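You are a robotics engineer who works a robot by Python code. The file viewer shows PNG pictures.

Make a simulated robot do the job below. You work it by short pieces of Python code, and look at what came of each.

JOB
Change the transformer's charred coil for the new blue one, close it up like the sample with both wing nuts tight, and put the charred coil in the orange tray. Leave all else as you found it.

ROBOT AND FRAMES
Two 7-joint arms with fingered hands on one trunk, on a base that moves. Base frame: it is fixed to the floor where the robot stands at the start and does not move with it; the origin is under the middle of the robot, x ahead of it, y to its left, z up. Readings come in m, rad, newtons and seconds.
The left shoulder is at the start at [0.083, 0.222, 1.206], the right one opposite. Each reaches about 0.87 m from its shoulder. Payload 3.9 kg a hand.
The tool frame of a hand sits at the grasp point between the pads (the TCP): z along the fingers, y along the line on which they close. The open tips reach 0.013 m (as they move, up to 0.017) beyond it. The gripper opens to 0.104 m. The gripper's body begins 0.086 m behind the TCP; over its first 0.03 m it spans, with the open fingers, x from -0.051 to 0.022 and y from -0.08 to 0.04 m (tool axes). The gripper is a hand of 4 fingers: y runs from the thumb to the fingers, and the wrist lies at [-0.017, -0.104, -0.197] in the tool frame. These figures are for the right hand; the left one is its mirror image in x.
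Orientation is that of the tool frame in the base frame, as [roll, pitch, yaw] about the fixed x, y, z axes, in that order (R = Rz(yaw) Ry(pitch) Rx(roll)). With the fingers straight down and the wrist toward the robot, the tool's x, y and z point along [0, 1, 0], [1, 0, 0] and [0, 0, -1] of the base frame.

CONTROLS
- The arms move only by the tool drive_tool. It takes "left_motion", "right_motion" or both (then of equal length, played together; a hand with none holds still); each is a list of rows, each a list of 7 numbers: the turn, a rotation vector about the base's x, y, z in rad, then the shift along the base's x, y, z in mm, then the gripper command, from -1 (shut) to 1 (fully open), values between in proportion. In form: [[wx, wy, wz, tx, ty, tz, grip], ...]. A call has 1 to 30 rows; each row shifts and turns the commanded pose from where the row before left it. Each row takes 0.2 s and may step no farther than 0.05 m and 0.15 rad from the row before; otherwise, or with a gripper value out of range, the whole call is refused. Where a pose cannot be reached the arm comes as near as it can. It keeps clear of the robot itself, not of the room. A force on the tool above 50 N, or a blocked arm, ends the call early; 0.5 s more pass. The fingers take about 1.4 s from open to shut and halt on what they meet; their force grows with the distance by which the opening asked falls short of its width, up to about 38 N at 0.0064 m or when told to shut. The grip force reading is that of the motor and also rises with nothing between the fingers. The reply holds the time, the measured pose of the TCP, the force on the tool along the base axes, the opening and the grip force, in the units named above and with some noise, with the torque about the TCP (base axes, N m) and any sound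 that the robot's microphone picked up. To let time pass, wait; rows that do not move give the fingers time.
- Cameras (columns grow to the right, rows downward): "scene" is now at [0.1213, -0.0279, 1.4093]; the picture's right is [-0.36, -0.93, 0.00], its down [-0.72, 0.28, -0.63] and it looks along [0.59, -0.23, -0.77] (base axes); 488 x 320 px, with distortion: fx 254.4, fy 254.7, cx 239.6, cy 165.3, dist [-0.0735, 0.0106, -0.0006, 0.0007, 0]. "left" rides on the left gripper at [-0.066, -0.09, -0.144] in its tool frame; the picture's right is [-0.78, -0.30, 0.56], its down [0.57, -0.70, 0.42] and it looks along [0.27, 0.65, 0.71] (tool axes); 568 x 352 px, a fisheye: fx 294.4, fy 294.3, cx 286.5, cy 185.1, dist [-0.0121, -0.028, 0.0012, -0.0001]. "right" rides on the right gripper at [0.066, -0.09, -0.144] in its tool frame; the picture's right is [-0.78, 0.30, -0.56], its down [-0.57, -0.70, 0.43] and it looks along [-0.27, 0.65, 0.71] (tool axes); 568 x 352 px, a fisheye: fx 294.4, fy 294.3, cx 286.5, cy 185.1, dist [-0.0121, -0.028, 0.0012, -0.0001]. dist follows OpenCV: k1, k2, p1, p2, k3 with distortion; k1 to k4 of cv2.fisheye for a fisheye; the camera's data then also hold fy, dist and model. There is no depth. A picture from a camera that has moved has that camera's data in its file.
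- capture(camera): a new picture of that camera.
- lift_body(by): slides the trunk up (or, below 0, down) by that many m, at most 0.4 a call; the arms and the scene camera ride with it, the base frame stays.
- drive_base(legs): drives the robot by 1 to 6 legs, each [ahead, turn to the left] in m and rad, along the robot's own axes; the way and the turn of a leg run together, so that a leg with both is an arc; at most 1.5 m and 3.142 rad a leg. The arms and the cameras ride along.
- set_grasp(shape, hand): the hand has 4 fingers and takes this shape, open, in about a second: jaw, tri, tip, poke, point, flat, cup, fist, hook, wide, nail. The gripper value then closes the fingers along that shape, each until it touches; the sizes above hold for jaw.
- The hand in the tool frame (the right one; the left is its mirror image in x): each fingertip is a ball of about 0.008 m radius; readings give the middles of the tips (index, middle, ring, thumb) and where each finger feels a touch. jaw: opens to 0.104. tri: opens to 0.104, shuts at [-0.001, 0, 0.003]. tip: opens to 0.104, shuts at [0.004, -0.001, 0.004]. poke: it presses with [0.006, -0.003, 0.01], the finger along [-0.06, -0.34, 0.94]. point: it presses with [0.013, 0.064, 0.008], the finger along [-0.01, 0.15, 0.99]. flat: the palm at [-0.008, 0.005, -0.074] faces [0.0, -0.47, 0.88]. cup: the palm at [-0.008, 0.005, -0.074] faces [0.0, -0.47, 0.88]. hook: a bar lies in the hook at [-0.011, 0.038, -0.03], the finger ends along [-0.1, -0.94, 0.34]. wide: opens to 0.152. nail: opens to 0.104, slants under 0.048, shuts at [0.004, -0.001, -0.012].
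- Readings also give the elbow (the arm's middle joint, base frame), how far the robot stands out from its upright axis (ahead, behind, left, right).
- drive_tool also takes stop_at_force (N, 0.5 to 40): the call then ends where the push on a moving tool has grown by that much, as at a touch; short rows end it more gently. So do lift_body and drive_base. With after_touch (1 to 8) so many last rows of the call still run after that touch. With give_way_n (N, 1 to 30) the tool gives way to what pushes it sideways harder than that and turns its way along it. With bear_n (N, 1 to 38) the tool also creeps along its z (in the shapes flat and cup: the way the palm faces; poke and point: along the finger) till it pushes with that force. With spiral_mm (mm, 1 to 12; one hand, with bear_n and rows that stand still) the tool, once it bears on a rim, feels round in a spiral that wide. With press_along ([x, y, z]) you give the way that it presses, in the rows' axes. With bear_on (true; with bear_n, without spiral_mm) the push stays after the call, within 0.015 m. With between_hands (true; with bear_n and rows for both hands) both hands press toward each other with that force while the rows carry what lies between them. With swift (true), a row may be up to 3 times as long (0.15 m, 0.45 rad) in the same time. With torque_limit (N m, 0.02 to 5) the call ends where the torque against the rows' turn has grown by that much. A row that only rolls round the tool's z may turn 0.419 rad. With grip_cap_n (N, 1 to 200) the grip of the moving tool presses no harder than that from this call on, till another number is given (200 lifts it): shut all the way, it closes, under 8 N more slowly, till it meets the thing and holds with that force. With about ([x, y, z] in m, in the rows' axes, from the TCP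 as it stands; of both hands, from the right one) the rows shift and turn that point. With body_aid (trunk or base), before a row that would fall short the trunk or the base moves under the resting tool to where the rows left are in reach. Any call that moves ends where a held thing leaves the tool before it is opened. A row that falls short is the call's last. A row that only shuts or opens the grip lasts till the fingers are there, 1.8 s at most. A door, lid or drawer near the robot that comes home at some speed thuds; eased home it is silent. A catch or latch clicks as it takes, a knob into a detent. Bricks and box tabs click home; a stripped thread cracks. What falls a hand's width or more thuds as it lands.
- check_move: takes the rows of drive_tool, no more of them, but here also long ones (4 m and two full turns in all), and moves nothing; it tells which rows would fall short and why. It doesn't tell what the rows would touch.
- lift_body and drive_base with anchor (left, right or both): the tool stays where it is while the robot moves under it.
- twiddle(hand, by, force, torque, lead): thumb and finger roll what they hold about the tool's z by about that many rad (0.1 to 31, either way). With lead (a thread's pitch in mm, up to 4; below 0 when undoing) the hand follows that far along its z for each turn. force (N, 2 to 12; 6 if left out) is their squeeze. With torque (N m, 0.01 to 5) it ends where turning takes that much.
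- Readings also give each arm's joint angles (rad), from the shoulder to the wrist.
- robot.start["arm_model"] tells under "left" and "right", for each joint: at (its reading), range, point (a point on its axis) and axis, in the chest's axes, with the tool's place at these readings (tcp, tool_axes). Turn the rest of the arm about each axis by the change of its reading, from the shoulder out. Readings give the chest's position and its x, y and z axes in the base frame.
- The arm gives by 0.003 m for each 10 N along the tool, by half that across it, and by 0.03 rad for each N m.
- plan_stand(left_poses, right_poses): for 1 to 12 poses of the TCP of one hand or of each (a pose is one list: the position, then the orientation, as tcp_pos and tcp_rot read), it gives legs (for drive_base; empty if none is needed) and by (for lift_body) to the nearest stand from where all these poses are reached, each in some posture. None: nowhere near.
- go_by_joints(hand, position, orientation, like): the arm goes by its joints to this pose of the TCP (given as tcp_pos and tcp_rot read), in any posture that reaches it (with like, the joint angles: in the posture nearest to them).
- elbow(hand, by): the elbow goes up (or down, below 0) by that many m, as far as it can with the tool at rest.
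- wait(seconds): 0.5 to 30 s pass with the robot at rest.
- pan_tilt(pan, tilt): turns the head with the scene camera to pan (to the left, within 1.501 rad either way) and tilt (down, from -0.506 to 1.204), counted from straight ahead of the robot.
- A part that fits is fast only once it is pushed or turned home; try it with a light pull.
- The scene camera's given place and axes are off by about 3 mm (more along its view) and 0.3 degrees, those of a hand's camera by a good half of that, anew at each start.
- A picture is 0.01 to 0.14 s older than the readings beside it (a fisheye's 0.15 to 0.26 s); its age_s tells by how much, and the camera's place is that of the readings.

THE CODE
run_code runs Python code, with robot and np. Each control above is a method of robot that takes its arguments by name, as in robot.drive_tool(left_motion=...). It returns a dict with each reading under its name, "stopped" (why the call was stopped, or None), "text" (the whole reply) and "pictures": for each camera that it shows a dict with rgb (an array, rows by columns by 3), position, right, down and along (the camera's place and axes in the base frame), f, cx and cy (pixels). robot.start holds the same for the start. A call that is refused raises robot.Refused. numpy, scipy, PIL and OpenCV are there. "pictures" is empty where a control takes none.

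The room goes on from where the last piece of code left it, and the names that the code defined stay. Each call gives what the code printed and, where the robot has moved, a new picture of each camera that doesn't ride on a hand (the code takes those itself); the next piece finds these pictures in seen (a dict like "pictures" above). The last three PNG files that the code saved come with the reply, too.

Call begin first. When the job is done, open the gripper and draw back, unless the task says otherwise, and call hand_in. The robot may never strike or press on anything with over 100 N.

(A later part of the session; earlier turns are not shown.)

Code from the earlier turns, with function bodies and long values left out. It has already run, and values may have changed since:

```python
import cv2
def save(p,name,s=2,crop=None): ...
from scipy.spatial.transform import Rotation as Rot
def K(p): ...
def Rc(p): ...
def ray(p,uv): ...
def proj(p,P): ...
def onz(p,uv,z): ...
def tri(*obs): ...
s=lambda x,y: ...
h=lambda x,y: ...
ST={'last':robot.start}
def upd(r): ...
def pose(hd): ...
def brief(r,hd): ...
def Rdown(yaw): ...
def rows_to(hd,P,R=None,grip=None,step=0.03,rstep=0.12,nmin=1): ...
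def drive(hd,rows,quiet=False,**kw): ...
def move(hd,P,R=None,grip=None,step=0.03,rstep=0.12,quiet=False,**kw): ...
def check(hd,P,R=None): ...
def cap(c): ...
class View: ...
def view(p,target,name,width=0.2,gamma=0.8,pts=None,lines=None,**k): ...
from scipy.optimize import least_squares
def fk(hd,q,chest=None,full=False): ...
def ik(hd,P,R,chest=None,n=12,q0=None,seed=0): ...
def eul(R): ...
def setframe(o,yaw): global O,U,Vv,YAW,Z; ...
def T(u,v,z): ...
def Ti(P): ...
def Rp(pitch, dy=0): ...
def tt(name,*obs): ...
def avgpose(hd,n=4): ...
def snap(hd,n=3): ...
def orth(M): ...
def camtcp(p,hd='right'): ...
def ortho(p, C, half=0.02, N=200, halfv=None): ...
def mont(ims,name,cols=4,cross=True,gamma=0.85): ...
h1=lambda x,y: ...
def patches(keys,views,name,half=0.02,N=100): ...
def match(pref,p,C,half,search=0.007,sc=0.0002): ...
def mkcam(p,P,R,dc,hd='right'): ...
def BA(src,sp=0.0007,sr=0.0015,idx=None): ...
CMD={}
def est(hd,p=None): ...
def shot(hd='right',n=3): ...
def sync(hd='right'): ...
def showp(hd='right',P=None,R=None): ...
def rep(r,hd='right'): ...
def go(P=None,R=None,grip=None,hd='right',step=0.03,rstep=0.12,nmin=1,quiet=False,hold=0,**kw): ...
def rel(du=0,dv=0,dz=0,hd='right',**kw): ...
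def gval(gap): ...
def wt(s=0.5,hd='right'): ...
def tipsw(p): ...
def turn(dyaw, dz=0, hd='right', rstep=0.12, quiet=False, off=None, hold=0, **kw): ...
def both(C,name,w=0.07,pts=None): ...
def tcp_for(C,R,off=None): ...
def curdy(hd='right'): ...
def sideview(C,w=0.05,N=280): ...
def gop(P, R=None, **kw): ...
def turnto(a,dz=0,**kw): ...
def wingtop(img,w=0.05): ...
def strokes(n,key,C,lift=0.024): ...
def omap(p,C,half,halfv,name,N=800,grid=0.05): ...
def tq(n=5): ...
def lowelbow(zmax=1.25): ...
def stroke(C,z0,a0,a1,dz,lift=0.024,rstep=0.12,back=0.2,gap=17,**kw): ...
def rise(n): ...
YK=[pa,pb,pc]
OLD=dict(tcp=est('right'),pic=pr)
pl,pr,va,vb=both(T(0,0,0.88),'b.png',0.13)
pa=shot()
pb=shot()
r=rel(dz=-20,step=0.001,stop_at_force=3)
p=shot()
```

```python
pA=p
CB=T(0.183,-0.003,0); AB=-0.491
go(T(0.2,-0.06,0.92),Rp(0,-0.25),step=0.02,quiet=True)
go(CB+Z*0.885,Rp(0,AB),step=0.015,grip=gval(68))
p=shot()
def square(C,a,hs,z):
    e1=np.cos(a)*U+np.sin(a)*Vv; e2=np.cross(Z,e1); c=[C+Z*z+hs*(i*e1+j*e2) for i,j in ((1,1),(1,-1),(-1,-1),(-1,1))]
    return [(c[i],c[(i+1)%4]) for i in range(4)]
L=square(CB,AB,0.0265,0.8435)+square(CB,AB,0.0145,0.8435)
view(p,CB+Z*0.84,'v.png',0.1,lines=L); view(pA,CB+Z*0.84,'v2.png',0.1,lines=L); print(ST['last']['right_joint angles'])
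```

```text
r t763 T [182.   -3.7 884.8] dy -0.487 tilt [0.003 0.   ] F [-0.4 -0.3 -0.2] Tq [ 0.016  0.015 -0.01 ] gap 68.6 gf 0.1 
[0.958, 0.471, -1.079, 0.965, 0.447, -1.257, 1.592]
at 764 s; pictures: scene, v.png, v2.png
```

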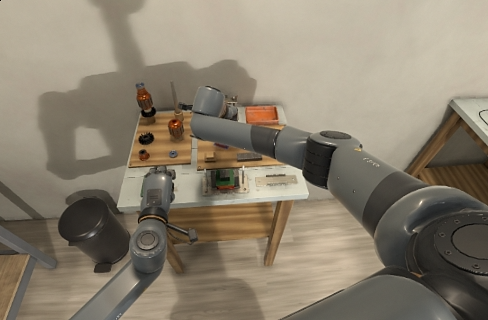

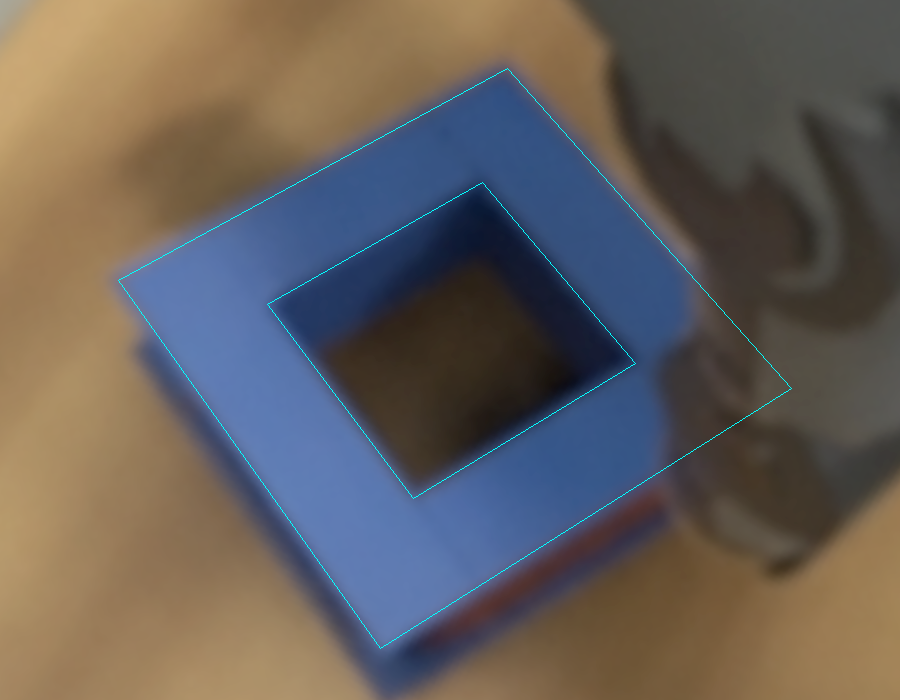

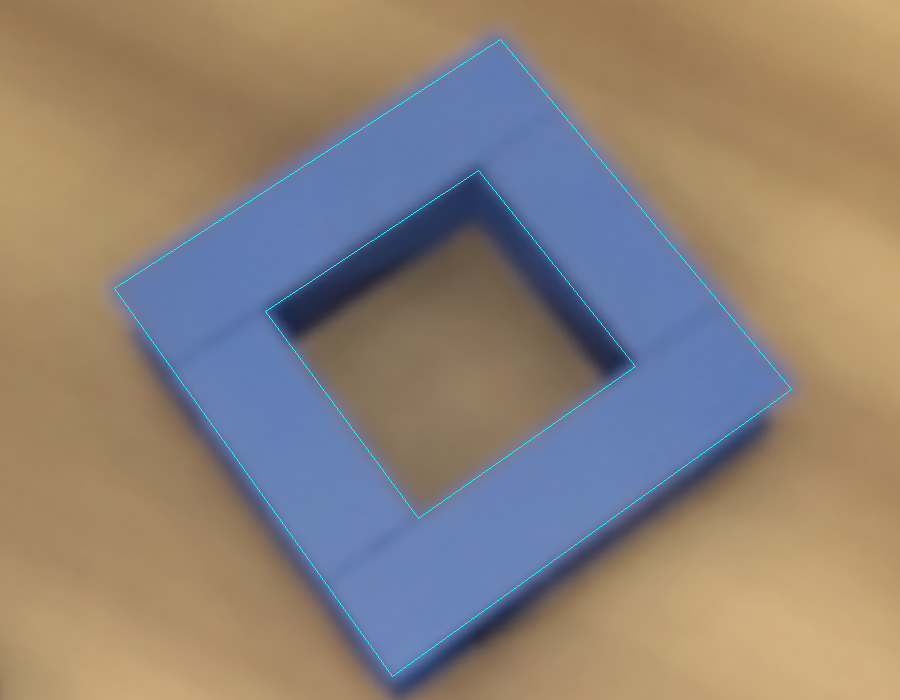

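```python
sync()
r=go(CB+Z*0.8425,Rp(0,AB),step=0.004,grip=gval(63),stop_at_force=3)
r=go(grip=-1,grip_cap_n=8,hold=4); print(r['right_fingertips']); wt(1)
r=rel(dz=6,step=0.002,stop_at_force=6); wt(1)
rel(dz=60,step=0.01)
go(T(0.13,-0.003,0.95),Rp(0,-0.2),step=0.015,rstep=0.08,quiet=True)
go(T(0.0007,0.0003,0.945),Rp(0,0),step=0.015,rstep=0.08,quiet=True)
go(T(0.0007,0.0003,0.902),step=0.008,stop_at_force=3)
pl,pr,va,vb=both(T(0,0,0.88),'b.png',0.13)
```

```text
r t766 T [182.9  -0.3 843. ] dy -0.493 tilt [0.002 0.002] F [ 1.   0.2 -0.6] Tq [ 0.047 -0.018 -0.01 ] gap 64.5 gf 0.2 
r t768 T [183.7  -0.9 843.1] dy -0.494 tilt [0.003 0.002] F [0.9 0.4 0.6] Tq [-0.012  0.007  0.01 ] gap 49.3 gf 8.7 
   | right_mean force: [0.02, -0.15, 0.1]
   | right_touch: [[0.0099, 0.0267, 0.004], [-0.0106, 0.0258, 0.0038], -, [-0.0007, -0.0286, 0.0031]]
[[0.0099, 0.0315, 0.0042], [-0.0114, 0.0319, 0.004], [-0.0292, -0.0055, -0.0627], [-0.0005, -0.0345, 0.0023]]
r t770 T [183.7  -0.9 843.1] dy -0.494 tilt [0.003 0.002] F [ 0.2  0.6 -1.1] Tq [-0.008 -0.044 -0.01 ] gap 49.3 gf 7.9 
   | right_mean force: [0.24, 0.15, -0.03]
   | right_touch: [[0.01, 0.0268, 0.0039], [-0.0106, 0.0258, 0.0043], -, [0.0003, -0.0282, 0.0027]]
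r t771 T [183.2  -1.8 848.7] dy -0.493 tilt [0.002 0.003] F [ 0.  -0.1 -2. ] Tq [ 0.034 -0.011  0.   ] gap 49.2 gf 8.3 
   | right_touch: [[0.0093, 0.0263, 0.004], [-0.0109, 0.0257, 0.004], -, [0.0, -0.0276, 0.003]]
r t772 T [183.4  -1.7 848.9] dy -0.493 tilt [0.002 0.003] F [-0.2  0.5 -1.2] Tq [-0.004 -0.022  0.02 ] gap 49.2 gf 8.3 
   | right_mean force: [0.21, 0.13, -1.14]
   | right_touch: [[0.0103, 0.0267, 0.0038], [-0.0106, 0.0255, 0.0051], -, [0.0006, -0.0275, 0.0033]]
r t773 T [182.9  -2.2 909.1] dy -0.494 tilt [-0.006  0.002] F [ 0.   0.9 -1.8] Tq [ 0.026  0.018 -0.01 ] gap 49.2 gf 7.5 
   | right_touch: [[0.0104, 0.0263, 0.004], [-0.0102, 0.0268, 0.0038], -, [0.0002, -0.0279, 0.0036]]
r t780 T [  0.4   0.8 902.3] dy -0.002 tilt [-0.003 -0.001] F [ 0.4  0.6 -1.8] Tq [ 0.012 -0.007  0.02 ] gap 49.0 gf 7.2 
   | right_touch: [[0.0099, 0.0261, 0.0031], [-0.0116, 0.0257, 0.0042], -, [-0.0001, -0.028, 0.0028]]
at 780 s; pictures: scene, b.png
```

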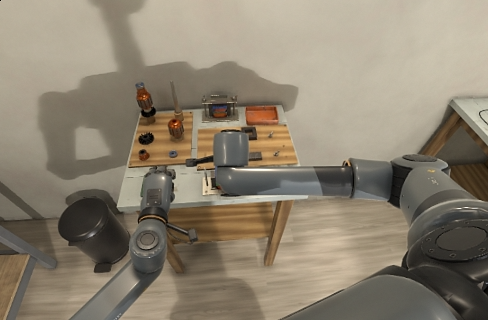

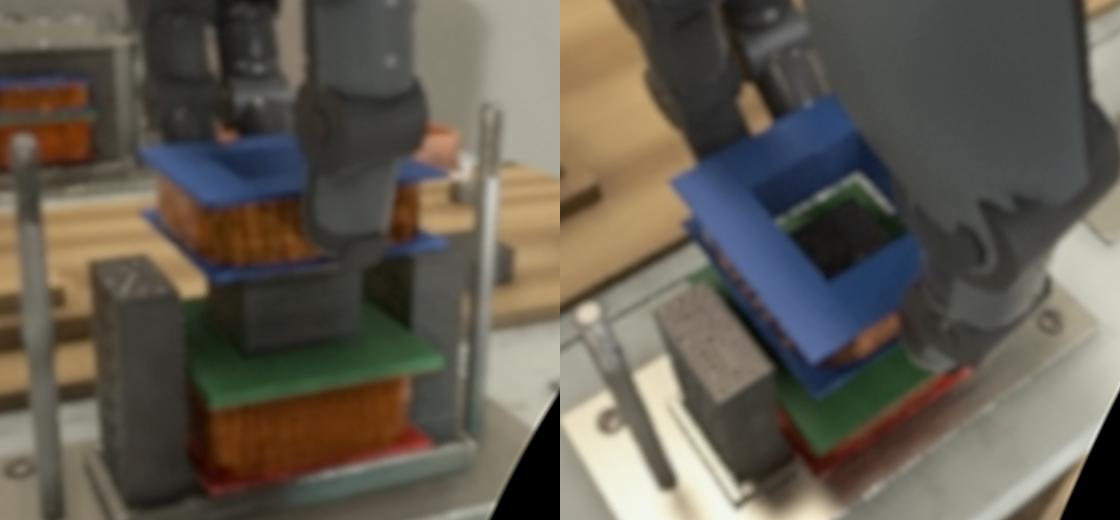

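```python
def edgefit(p,model,x0,sd,span=0.0015,it=4,ns=10,verbose=True):
    # model(x)-> list of (A,B) 3D segments; finds colour edges near their projections
    img=np.asarray(p['rgb'],np.float32); x=np.array(x0,float); sd=np.array(sd,float)
    for k in range(it):
        data=[]
        for si,(A,B) in enumerate(model(x)):
            ts=np.linspace(0.12,0.88,ns); uv=proj(p,np.array([A+(B-A)*t for t in ts])); uv2=proj(p,np.array([A+(B-A)*(t+0.01) for t in ts]))
            tg=uv2-uv; tg/=np.linalg.norm(tg,axis=1)[:,None]; nn=np.c_[-tg[:,1],tg[:,0]]
            w=span*p['f']/np.linalg.norm(A-p['position']); s_=np.arange(-w-1,w+1.01,0.1)
            for t,u_,n_,t_ in zip(ts,uv,nn,tg):
                pr_=0
                for o in (-1,0,1):
                    q=(u_+o*t_+s_[:,None]*n_).astype(np.float32); pr_=pr_+cv2.remap(img,q[None,:,0].copy(),q[None,:,1].copy(),cv2.INTER_CUBIC)[0]/3
                g=np.linalg.norm(pr_[20:]-pr_[:-20],axis=1); j=g.argmax()
                if 0<j<len(g)-1 and g[j]>5:
                    m=g>0.7*g[j]; a=j
                    while a>0 and m[a-1]: a-=1
                    b=j
                    while b<len(g)-1 and m[b+1]: b+=1
                    ww=g[a:b+1]-0.7*g[j]; off=(s_[10:-10][a:b+1]*ww).sum()/ww.sum()
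                    data.append((si,t,u_+off*n_,n_))
        def f(y):
            sg=model(y); pts=np.array([sg[si][0]+(sg[si][1]-sg[si][0])*t for si,t,_,_ in data]); uv=proj(p,pts)
            return np.r_[[(a-d[2])@d[3]/0.3 for a,d in zip(uv,data)],(y-np.array(x0))/sd]
        s2=least_squares(f,x,x_scale=sd,loss='soft_l1'); x=s2.x
    if verbose: print('   fit n',len(data),'rms px %.2f'%(0.3*np.sqrt(np.mean(s2.fun[:len(data)]**2))),np.round(x*1000,2))
    return x
def loc(x,z):
    e1=np.cos(x[2])*U+np.sin(x[2])*Vv; e2=np.cross(Z,e1)
    return lambda a,b,c=0: T(x[0],x[1],z)+a*e1+b*e2+c*Z
ZC=0.8805
def core_left(x):
    f=loc(x,ZC); h_=0.014
    return [(f(h_,0.042),f(-h_,0.042)),(f(-h_,0.042),f(-h_,0.028)),(f(-h_,0.028),f(h_,0.028)),(f(h_,0.028),f(h_,0.042))]
def coil_top(z):
    def m(x):
        f=loc(x,z); a=0.0267; b=0.0146
        return [(f(a,a),f(-a,a)),(f(a,a),f(a,0.015)),(f(-a,a),f(-a,0.012)),(f(b,b),f(-b,b)),(f(-b,b),f(-b,-0.004)),(f(b,b),f(b,-0.008))]
    return m
for nm,p,dzc in (('old seated',OLD['pic'],0.0017),('old lifted',OLD['pic2'],0.0017),('blue',pr,0.0007)):
    print(nm,Ti(p['est'][0]))
    a=edgefit(p,core_left,[0,0,0],[.003,.003,.01]); z=p['est'][0][2]+dzc; b=edgefit(p,coil_top(z),[0,0,0],[.003,.003,.05]); print('   coil-core',np.round((b-a)*1000,2))
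view(pr,T(0,0.01,0.89),'v.png',0.11,lines=core_left(a)+coil_top(z)(b))
```

```text
old seated [0.     0.0001 0.8771]
   fit n 39 rms px 0.70 [ 0.71  0.6  11.93]
   fit n 55 rms px 1.02 [ 1.52 -0.49 78.15]
   coil-core [ 0.82 -1.09 66.22]
old lifted [0.0009 0.0003 0.9022]
   fit n 37 rms px 0.48 [0.81 0.09 7.14]
   fit n 57 rms px 0.41 [ 0.02  0.94 -1.3 ]
   coil-core [-0.79  0.85 -8.44]
blue [0.0005 0.001  0.9023]
   fit n 38 rms px 0.38 [-0.31  0.1   4.86]
   fit n 60 rms px 0.57 [-1.05 -0.11 11.53]
   coil-core [-0.74 -0.22  6.67]
at 780 s; pictures: v.png
```

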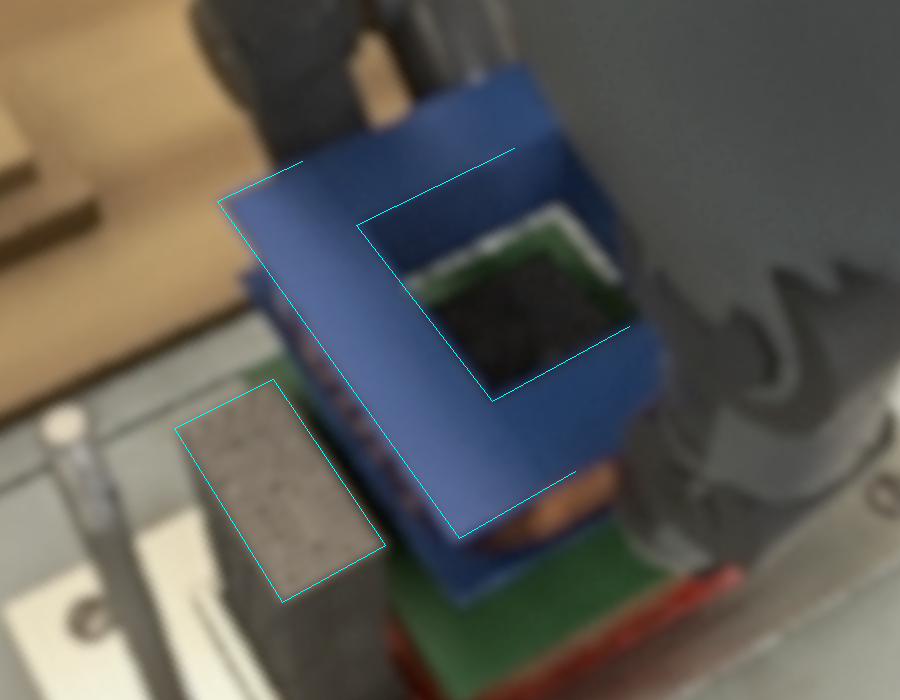

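```python
rel(du=0.4,dv=0.4,dz=-3,quiet=True)
r=rel(dz=-12,step=0.001,stop_at_force=3)
wt(1)
pl,pr,va,vb=both(T(0,0,0.88),'b.png',0.13)
```

```text
r t784 T [  1.5   1.7 887.4] dy -0.002 tilt [-0.003 -0.001] F [ 0.3  0.4 -1.2] Tq [ 0.007  0.012 -0.05 ] gap 49.2 gf 8.1 
   | right_touch: [[0.0101, 0.0261, 0.0042], [-0.011, 0.0267, 0.0042], -, [-0.0006, -0.0277, 0.0027]]
r t785 T [  1.5   1.7 887.4] dy -0.001 tilt [-0.003 -0.002] F [ 0.4  0.1 -1.6] Tq [-0.003  0.01   0.02 ] gap 49.2 gf 7.9 
   | right_mean force: [0.24, 0.21, -1.39]
   | right_touch: [[0.0105, 0.0255, 0.0042], [-0.0105, 0.0265, 0.0043], -, [0.0, -0.0275, 0.0027]]
at 786 s; pictures: scene, b.png
```

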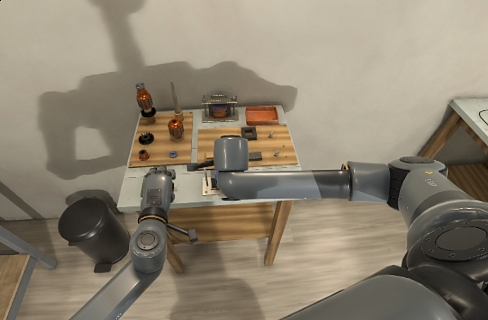

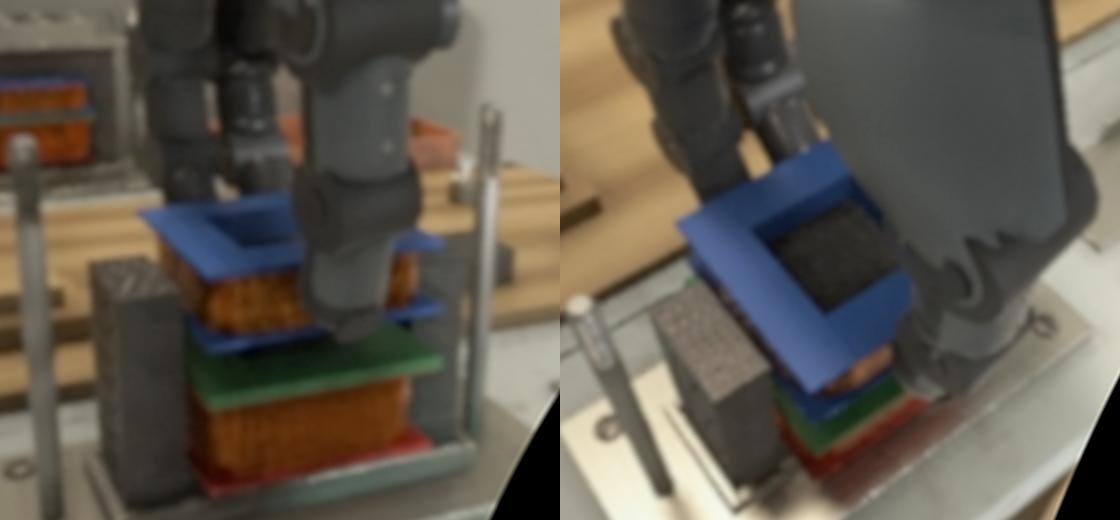

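```python
r=rel(dz=-14,step=0.001,stop_at_force=4)
wt(1)
z=Ti(CMD['right'][0])[2]
if z<0.8795:
    go(grip=gval(64),hold=2)
    gop(CMD['right'][0]+Z*0.06,step=0.008,quiet=True)
pl,pr,va,vb=both(T(0,0,0.875),'b.png',0.13)
view(pl,T(0,0,0.865),'v.png',0.12)
```

```text
r t789 T [  1.5   2.1 877.6] dy -0.003 tilt [-0.002 -0.001] F [0.2 0.2 0.3] Tq [-0.041 -0.001 -0.03 ] gap 49.1 gf 7.6 STOP: stopped in row 13 (right hand): the force on the tool changed by as much as was asked; the commanded pose now lies on the row's line, as far along as the tool got
   | right_touch: [[0.0102, 0.0267, 0.0043], [-0.0106, 0.0261, 0.0039], -, [0.0002, -0.0278, 0.0026]]
   | stopped in row 13 (right hand): the force on the tool changed by as much as was asked; the commanded pose now lies on the row's line, as far along as the tool got
r t790 T [  1.4   2.4 877.6] dy -0.002 tilt [-0.002 -0.001] F [ 0.4  0.1 -0.1] Tq [ 0.021 -0.036  0.01 ] gap 49.1 gf 7.9 
   | right_mean force: [0.48, 0.1, 0.3]
   | right_touch: [[0.0098, 0.0263, 0.0039], [-0.0109, 0.0253, 0.0042], -, [-0.0001, -0.0285, 0.0025]]
r t792 T [  1.3   2.5 877.6] dy -0.002 tilt [-0.002 -0.001] F [-0.2  0.3  0.4] Tq [-0.07 -0.01 -0.02] gap 64.6 gf 0.0 
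   | right_mean force: [0.07, 0.03, 0.01]
at 795 s; pictures: scene, b.png, v.png
```

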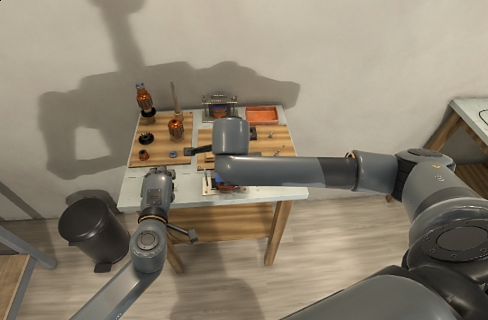

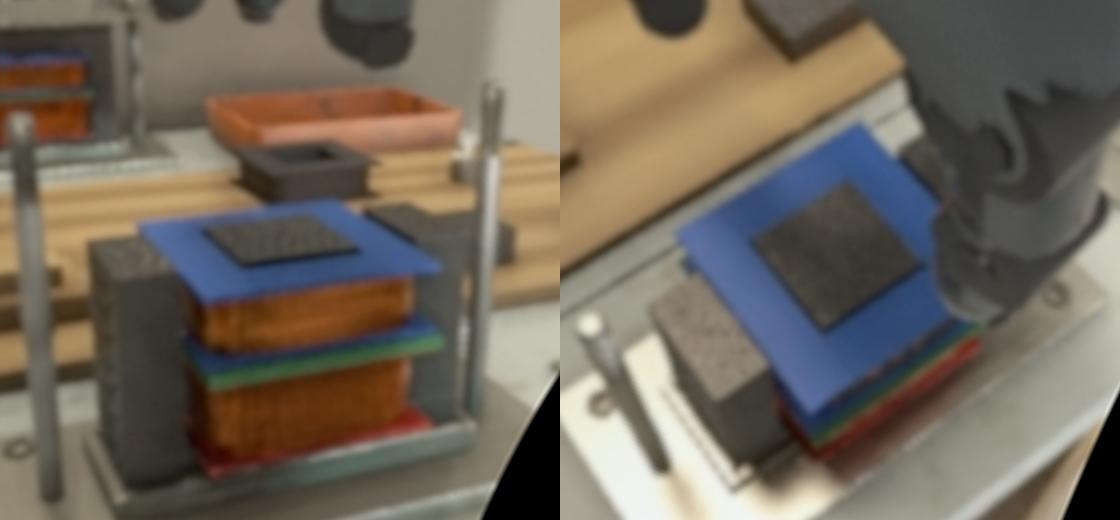

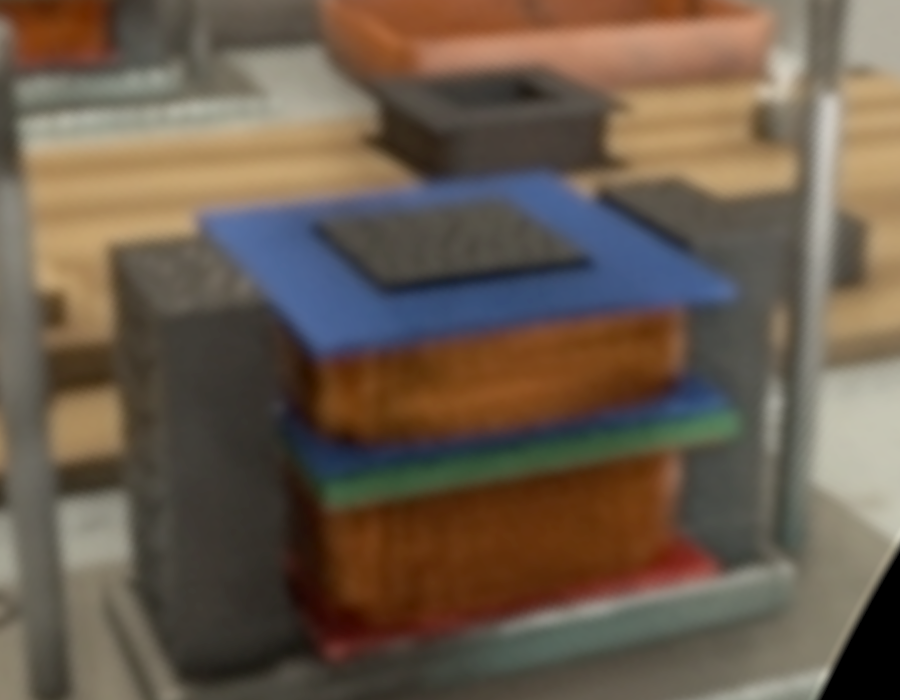

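```python
def core_all(x):
    f=loc(x,ZC); h_=0.014; L=[]
    for a,b in ((0.042,0.028),(0.014,-0.014),(-0.028,-0.042)):
        L+=[(f(h_,a),f(-h_,a)),(f(-h_,a),f(-h_,b)),(f(-h_,b),f(h_,b)),(f(h_,b),f(h_,a))]
    return L
def yoke_top(z):
    def m(x):
        f=loc(x,z); a=0.014;b=0.042
        return [(f(a,b),f(-a,b)),(f(-a,b),f(-a,-b)),(f(-a,-b),f(a,-b)),(f(a,-b),f(a,b))]
    return m
go(T(0.04,-0.09,0.94),Rp(0,-0.1),grip=gval(40),quiet=True); pa=shot()
a=edgefit(pa,core_all,[0,0,0],[.003,.003,.03])
view(pa,T(0,0,0.88),'v.png',0.12,lines=core_all(a))
for p in YK[:2]: edgefit(p,yoke_top(0.8945),[0,0,0],[.003,.003,.03])
go(T(0.11,-0.16,0.90),Rp(0,0),quiet=True); pb=shot()
y=edgefit(pb,yoke_top(0.8415),[0.103,-0.086,0],[.005,.005,.05],span=0.003)
view(pb,T(0.1,-0.085,0.84),'v2.png',0.12,lines=yoke_top(0.8415)(y))
```

```text
fit n 113 rms px 0.40 [-0.17  1.25 -4.41]
   fit n 38 rms px 0.42 [ 0.48  0.31 -0.59]
   fit n 35 rms px 0.47 [ 0.06  0.07 -2.61]
   fit n 40 rms px 0.30 [ 99.06 -86.27   8.5 ]
at 798 s; pictures: scene, v.png, v2.png
```

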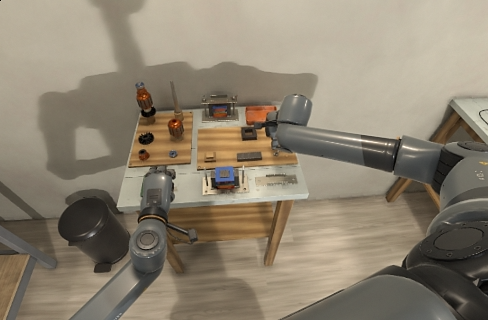

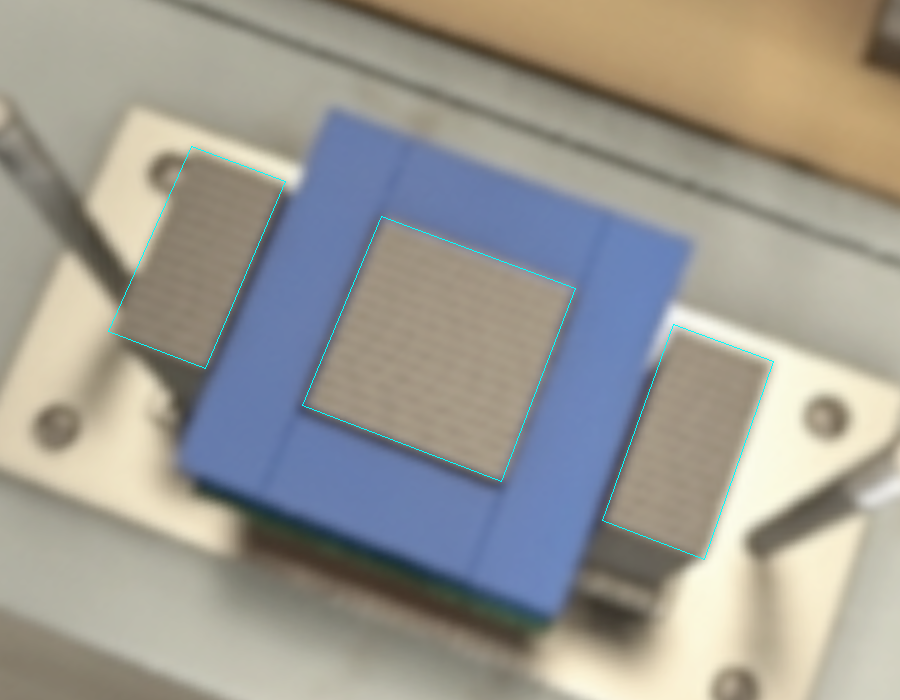

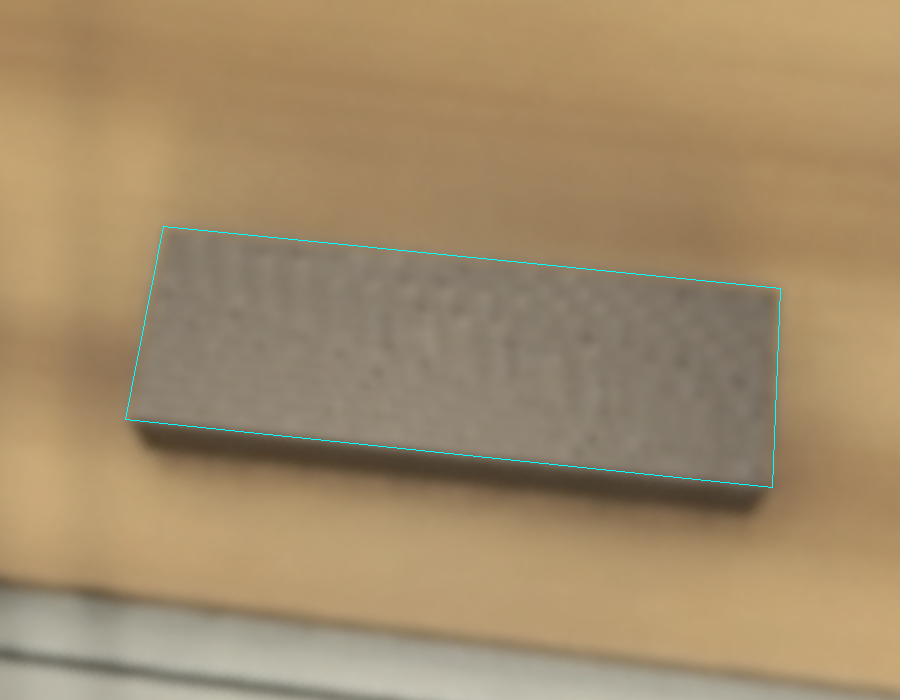

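```python
go(T(0.099,-0.0858,0.875),Rp(0,0.006),quiet=True); sync()
go(T(0.099,-0.0858,0.848),Rp(0,0.006),step=0.005,stop_at_force=3,quiet=True)
r=rel(dz=-12,step=0.001,stop_at_force=2.5)
r=go(grip=-1,grip_cap_n=12,hold=4); print(r['right_fingertips']); wt(1)
r=rel(dz=5,step=0.001,stop_at_force=8); wt(1)
p=shot(); view(p,T(0.1,-0.075,0.84),'v.png',0.12)
```

```text
r t804 T [ 98.2 -85.  840.5] dy 0.009 tilt [0.001 0.005] F [-0.4  0.5  0.3] Tq [ 0.004  0.022 -0.03 ] gap 39.8 gf 0.0 STOP: stopped in row 10 (right hand): the force on the tool changed by as much as was asked; the commanded pose now lies on the row's line, as far along as the tool got
   | stopped in row 10 (right hand): the force on the tool changed by as much as was asked; the commanded pose now lies on the row's line, as far along as the tool got
r t805 T [ 98.6 -85.1 840.5] dy 0.009 tilt [0.002 0.005] F [ 0.6 -0.   0.9] Tq [-0.03   0.033  0.02 ] gap 24.4 gf 11.8 
   | right_mean force: [0.07, 0.21, 1.19]
   | right_touch: [[0.0081, 0.0149, 0.0056], [-0.0112, 0.0139, 0.0041], -, [-0.0001, -0.0158, 0.0027]]
[[0.0086, 0.0209, 0.0043], [-0.0111, 0.0196, 0.0039], [-0.0301, -0.0071, -0.0591], [-0.0001, -0.02, 0.0017]]
r t806 T [ 98.4 -84.8 840.4] dy 0.008 tilt [0.002 0.005] F [ 0.4 -0.2  0.9] Tq [ 0.028 -0.023 -0.01 ] gap 24.4 gf 12.0 
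   | right_mean force: [0.27, 0.0, 0.95]
   | right_touch: [[0.0091, 0.0157, 0.0042], [-0.0112, 0.0144, 0.004], -, [0.0, -0.0149, 0.0032]]
r t808 T [ 97.8 -85.6 845. ] dy 0.008 tilt [0.    0.005] F [ 0.5 -0.8 -3.5] Tq [0.007 0.012 0.   ] gap 24.3 gf 12.4 
   | right_touch: [[0.0089, 0.014, 0.0039], [-0.0107, 0.0143, 0.0044], -, [-0.0007, -0.0144, 0.0025]]
r t809 T [ 97.8 -85.5 844.9] dy 0.008 tilt [0.    0.005] F [ 0.8 -0.1 -2.9] Tq [0.016 0.015 0.   ] gap 24.3 gf 11.9 
   | right_mean force: [-0.17, -0.13, -2.39]
   | right_touch: [[0.0092, 0.0138, 0.0039], [-0.0115, 0.0131, 0.0041], -, [-0.0009, -0.0135, 0.0026]]
at 809 s; pictures: scene, v.png
```

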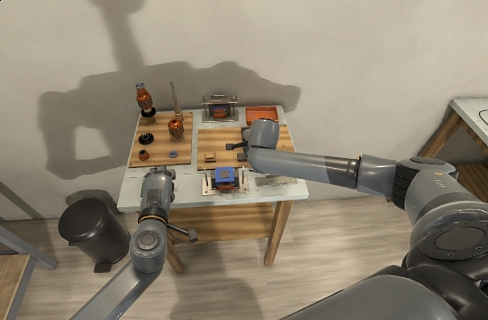

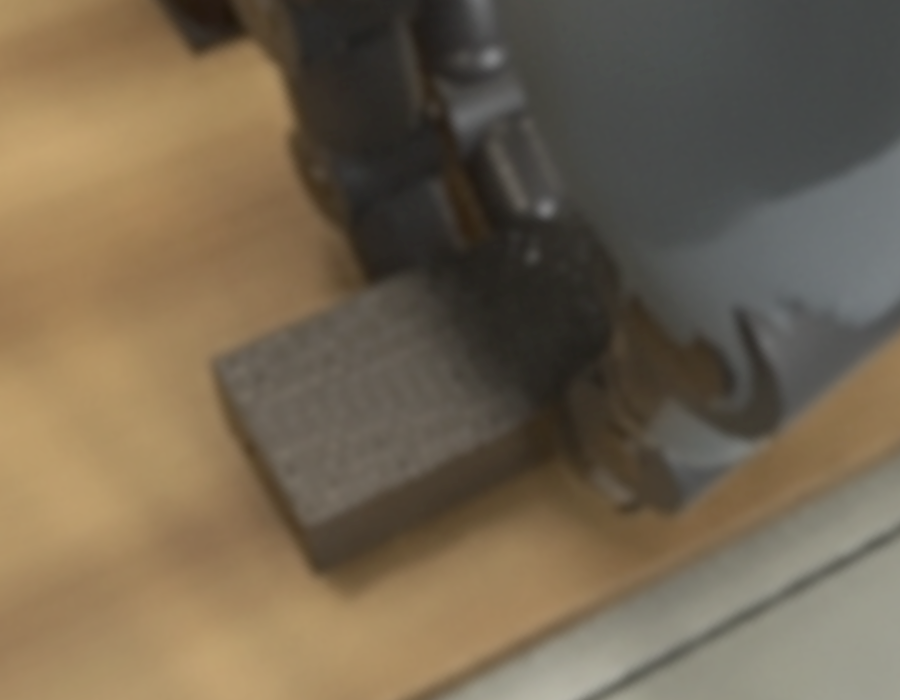

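```python
rel(dz=95,step=0.01,quiet=True)
go(T(0,0.001,0.94),Rp(0,0),step=0.012,quiet=True)
go(T(0,0.001,0.898),step=0.005,stop_at_force=4)
pl,pr,va,vb=both(T(0,0,0.885),'b.png',0.13)
def yoke_part(x):
    f=loc(x,x[3]); a=0.014;b=0.042
    return [(f(a,b),f(-a,b)),(f(a,b),f(a,0.012)),(f(-a,b),f(-a,0.012)),(f(-a,b,-0.014),f(-a,0.015,-0.014)),(f(-a,b),f(-a,b,-0.014))]
zt=pr['est'][0][2]+0.0003
y=edgefit(pr,yoke_part,[0,0,0,zt],[.003,.003,.05,0.0005],span=0.002)
view(pr,T(0,0.02,0.885),'v.png',0.09,lines=yoke_part(y)+core_left([0,0.0006,-0.003]),gamma=0.6)
```

```text
r t816 T [ -0.8   1.7 897.9] dy -0.000 tilt [-0.001 -0.004] F [-0.4 -0.  -2.4] Tq [-0.012  0.007  0.04 ] gap 24.2 gf 12.0 
   | right_touch: [[0.0089, 0.0143, 0.0044], [-0.0107, 0.014, 0.0051], -, [0.0001, -0.0137, 0.0022]]
   fit n 49 rms px 1.00 [ -5.1    0.72 -28.66 903.02]
at 817 s; pictures: scene, b.png, v.png
```

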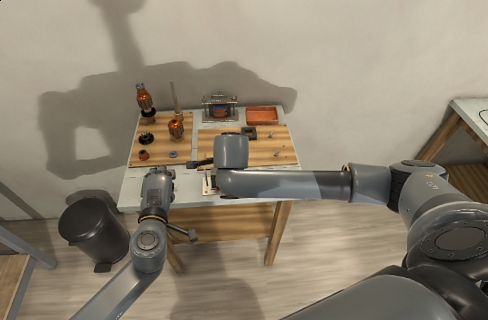

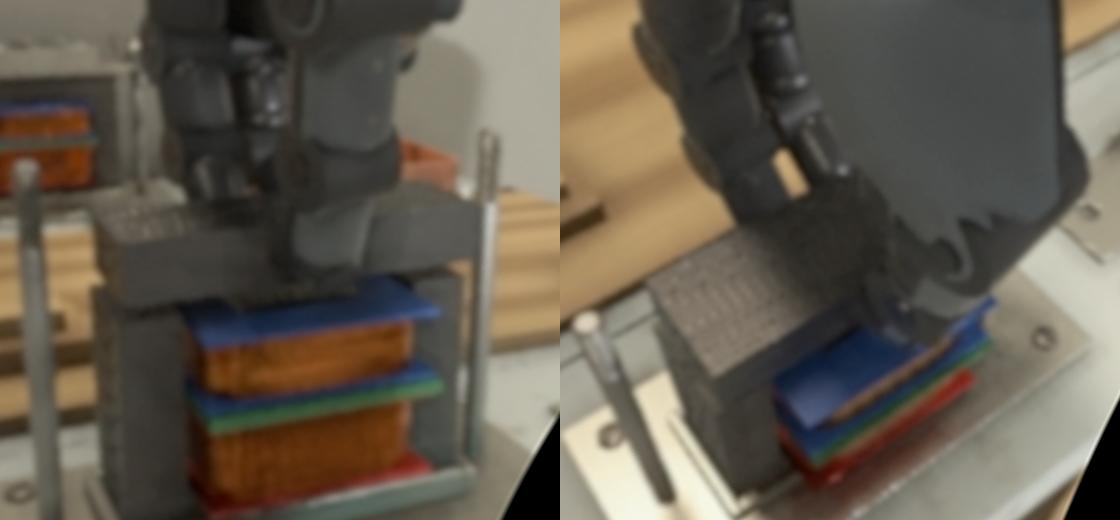

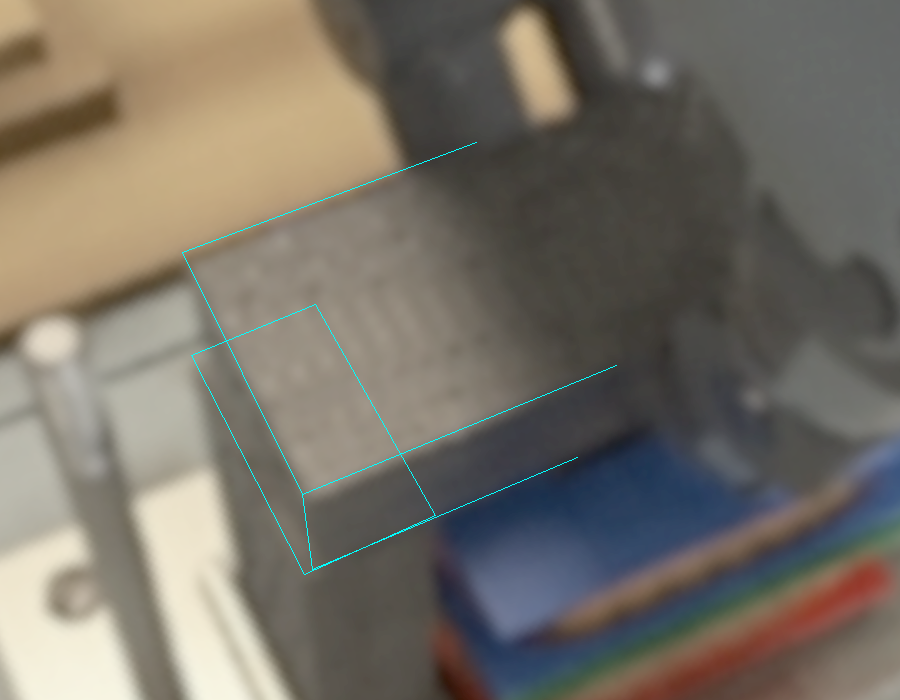

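```python
def yoke_r(z):
    def m(x):
        f=loc(x,z); a=0.014;b=0.042
        return [(f(a,b),f(-a,b)),(f(a,b),f(a,0.012)),(f(-a,b),f(-a,0.012))]
    return m
y=edgefit(pr,yoke_r(zt),[0,0,0],[.003,.003,.08],span=0.003)
y=edgefit(pr,yoke_r(zt),y,[.003,.003,.08],span=0.0012)
mont([ortho(pr,T(0,0,zt),0.03,400,0.07)],'m.png',gamma=0.6)
def box(x,z,a,b,hgt):
    f=loc(x,z); c=[(a,b),(a,-b),(-a,-b),(-a,b)]
    return [(f(*c[i]),f(*c[(i+1)%4])) for i in range(4)]+[(f(*c[i]),f(*c[i],-hgt)) for i in (0,2,3)]
# left camera: align it on the fixed parts first
view(pl,T(0,0,0.885),'v.png',0.13,lines=box(y,zt,0.014,0.042,0.014)+box([0,0.0006,-0.003],ZC,0.014,0.042,0.04),gamma=0.6)
```

```text
fit n 30 rms px 1.26 [-2.31 -0.03 -3.57]
   fit n 29 rms px 0.87 [ -2.51  -0.13 -12.06]
at 817 s; pictures: m.png, v.png
```

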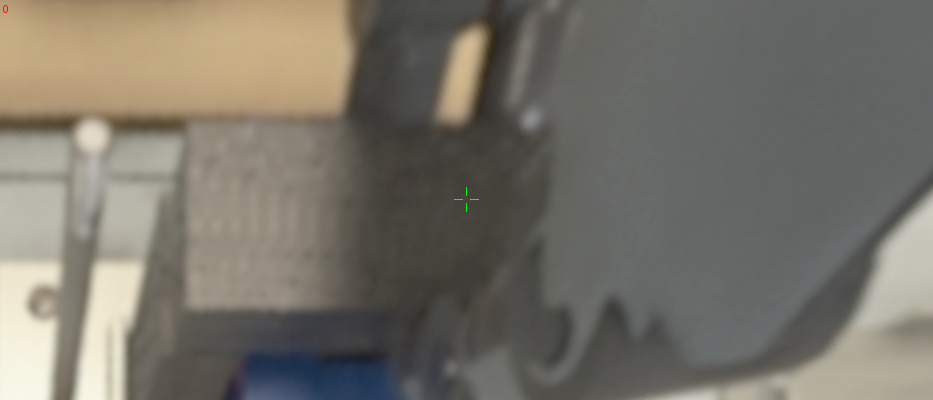

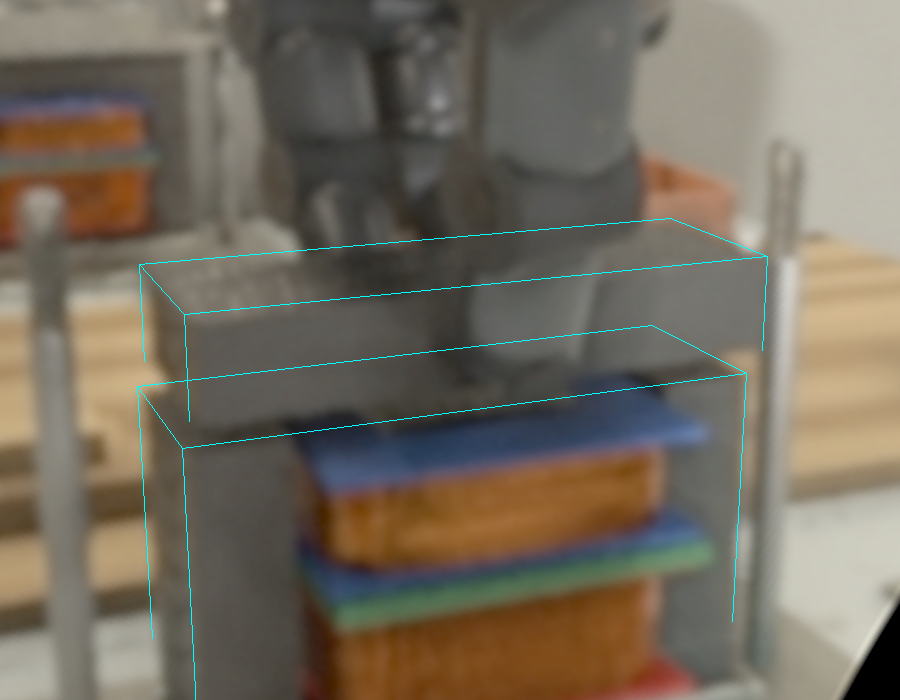

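```python
go(CMD['right'][0]+(2.3*U+1.0*Vv)/1000,Rot.from_euler('z',0.012).as_matrix()@CMD['right'][1],quiet=True)
r=rel(dz=-7,step=0.0007,stop_at_force=3.5); wt(1)
pl=shot('left'); pr=shot()
y=edgefit(pr,yoke_r(0.8945),[0,0,0],[.003,.003,.08],span=0.0012)
mont([ortho(pr,T(0,0,0.8945),0.03,400,0.07),ortho(YK[2],T(0,0,0.8945),0.03,400,0.07)],'m.png',1,gamma=0.6)
view(pl,T(0,0,0.885),'v.png',0.13,gamma=0.6)
view(pr,T(0,0.03,0.885),'v2.png',0.07,gamma=0.6)
```

```text
r t821 T [  2.2   2.2 893.5] dy 0.014 tilt [-0.002 -0.003] F [-0.3  0.1 -1.8] Tq [-0.004 -0.022  0.   ] gap 23.8 gf 11.6 STOP: stopped in row 10 (right hand): the force on the tool changed by as much as was asked; the commanded pose now lies on the row's line, as far along as the tool got
   | right_touch: [[0.0077, 0.0127, 0.0043], [-0.0112, 0.0127, 0.0029], -, [-0.0015, -0.0144, 0.0033]]
   | stopped in row 10 (right hand): the force on the tool changed by as much as was asked; the commanded pose now lies on the row's line, as far along as the tool got
r t822 T [  2.2   2.2 893.5] dy 0.014 tilt [-0.002 -0.003] F [-0.5  0.2 -1.6] Tq [-0.022  0.004 -0.05 ] gap 23.8 gf 12.4 
   | right_mean force: [-0.33, 0.14, -1.57]
   | right_touch: [[0.0076, 0.013, 0.0038], [-0.0111, 0.0139, 0.0029], -, [-0.0008, -0.0157, 0.0033]]
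   fit n 23 rms px 0.58 [ 0.05  0.2  11.17]
at 823 s; pictures: scene, m.png, v.png, v2.png
```

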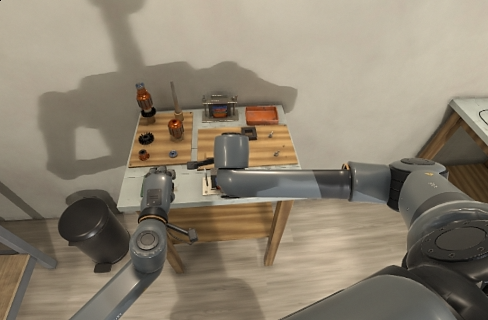

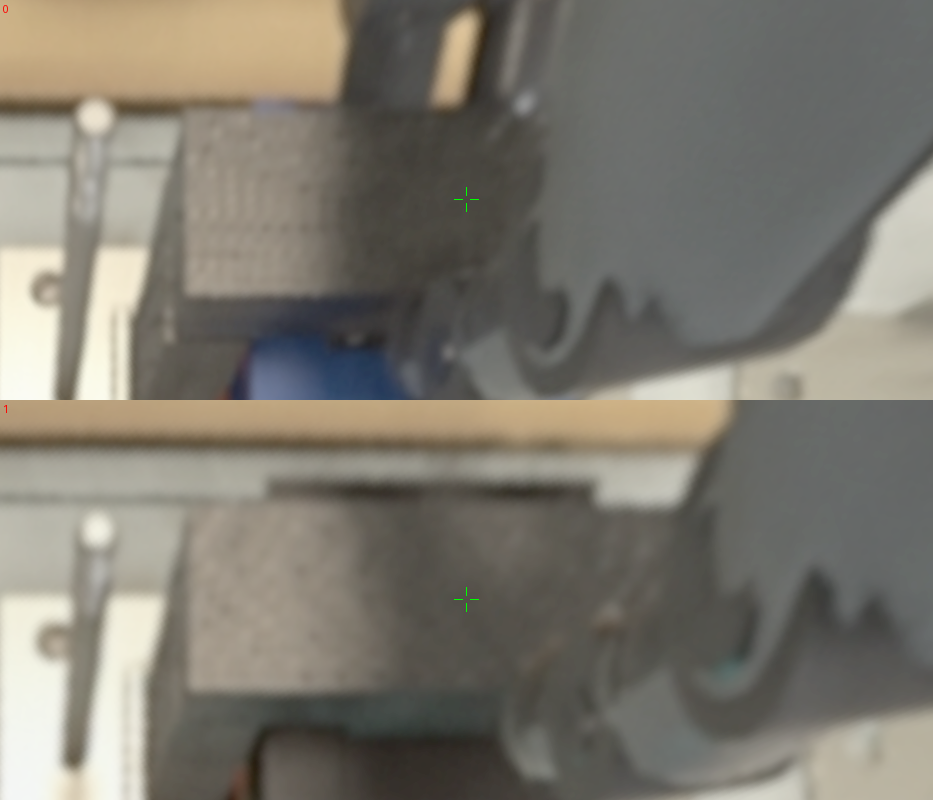

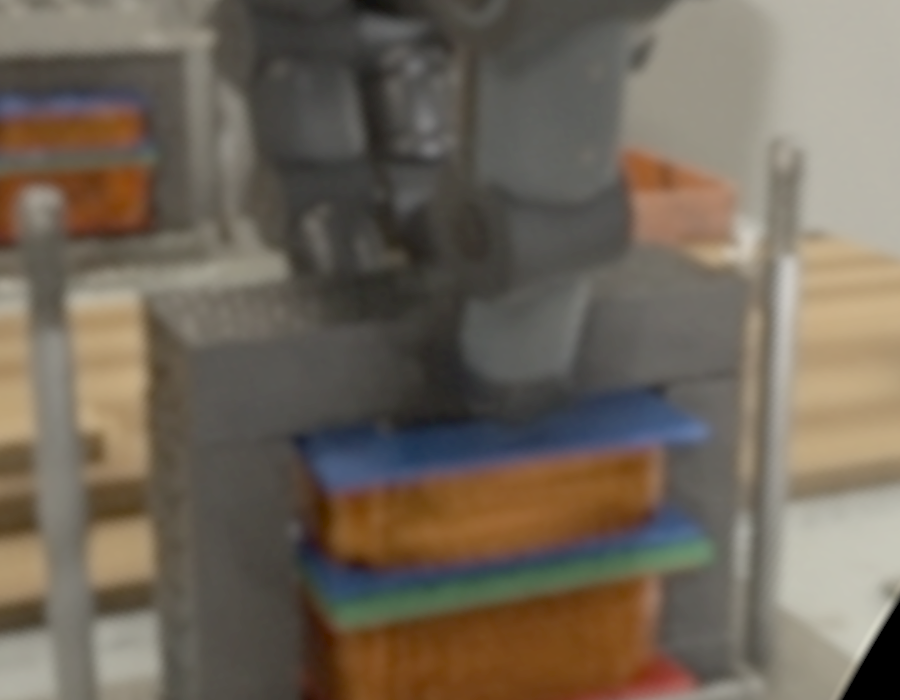

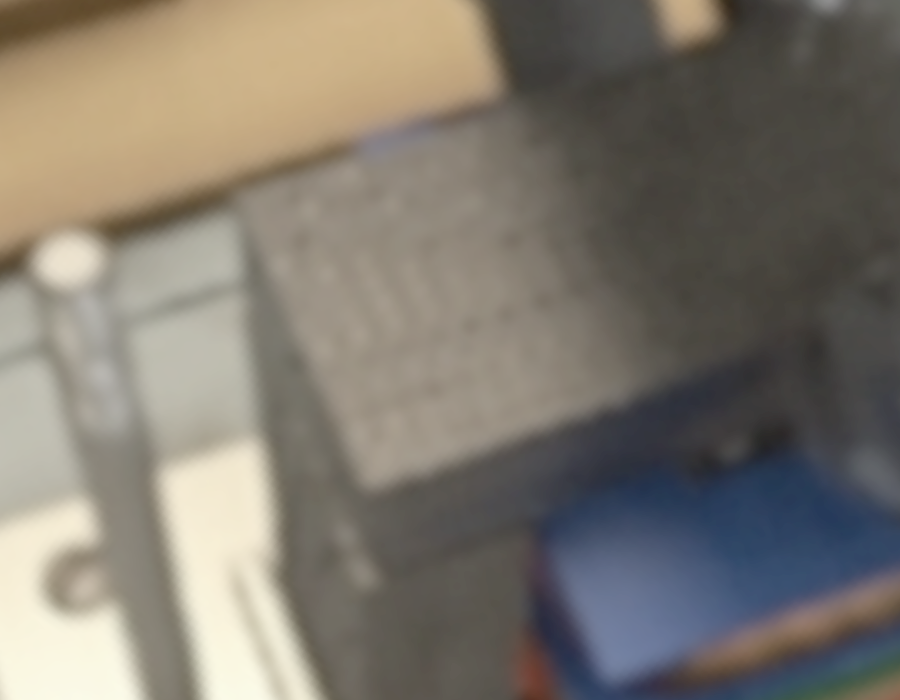

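```python
rel(dz=-0.4,quiet=True)
go(grip_cap_n=4,grip=-1,hold=2)
go(grip=gval(40),hold=2)
gop(CMD['right'][0]+Z*0.05,step=0.008,quiet=True)
go(T(0.0,-0.10,0.95),Rp(0,-0.3),quiet=True,grip_cap_n=200); pa=shot()
go(T(0.06,-0.075,0.95),Rp(0,0.0),quiet=True); pb=shot()
def studs(p):
    # base screws as local reference
    return None
for p,q in ((pa,YK[0]),(pb,YK[1])):
    edgefit(p,yoke_top(0.8945),[0,0,0],[.003,.003,.03]); edgefit(q,yoke_top(0.8945),[0,0,0],[.003,.003,.03])
mont([ortho(p,T(0,0,0.8945),0.028,280,0.075) for p in (pa,YK[0],pb,YK[1])],'m.png',1)
view(shot('left'),T(0,0,0.875),'v.png',0.13,gamma=0.6)
```

```text
r t824 T [  2.5   2.2 894. ] dy 0.014 tilt [-0.001 -0.004] F [ 0.9  0.9 -0.8] Tq [0.016 0.015 0.02 ] gap 23.7 gf 4.7 
   | right_mean force: [0.13, 0.04, -0.69]
   | right_touch: [[0.0093, 0.0138, 0.0038], [-0.0107, 0.0134, 0.0048], -, [-0.0005, -0.0152, 0.0026]]
r t826 T [  2.5   1.6 893.7] dy 0.013 tilt [-0.    -0.003] F [0.4 0.6 0. ] Tq [-0.033 -0.03   0.02 ] gap 39.9 gf 0.0 
   | right_mean force: [0.41, -0.06, 0.21]
   fit n 18 rms px 0.17 [ 1.2   0.8  -2.31]
   fit n 38 rms px 0.42 [ 0.48  0.31 -0.59]
   fit n 36 rms px 0.45 [0.73 0.62 5.78]
   fit n 35 rms px 0.47 [ 0.06  0.07 -2.61]
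at 831 s; pictures: scene, m.png, v.png
```

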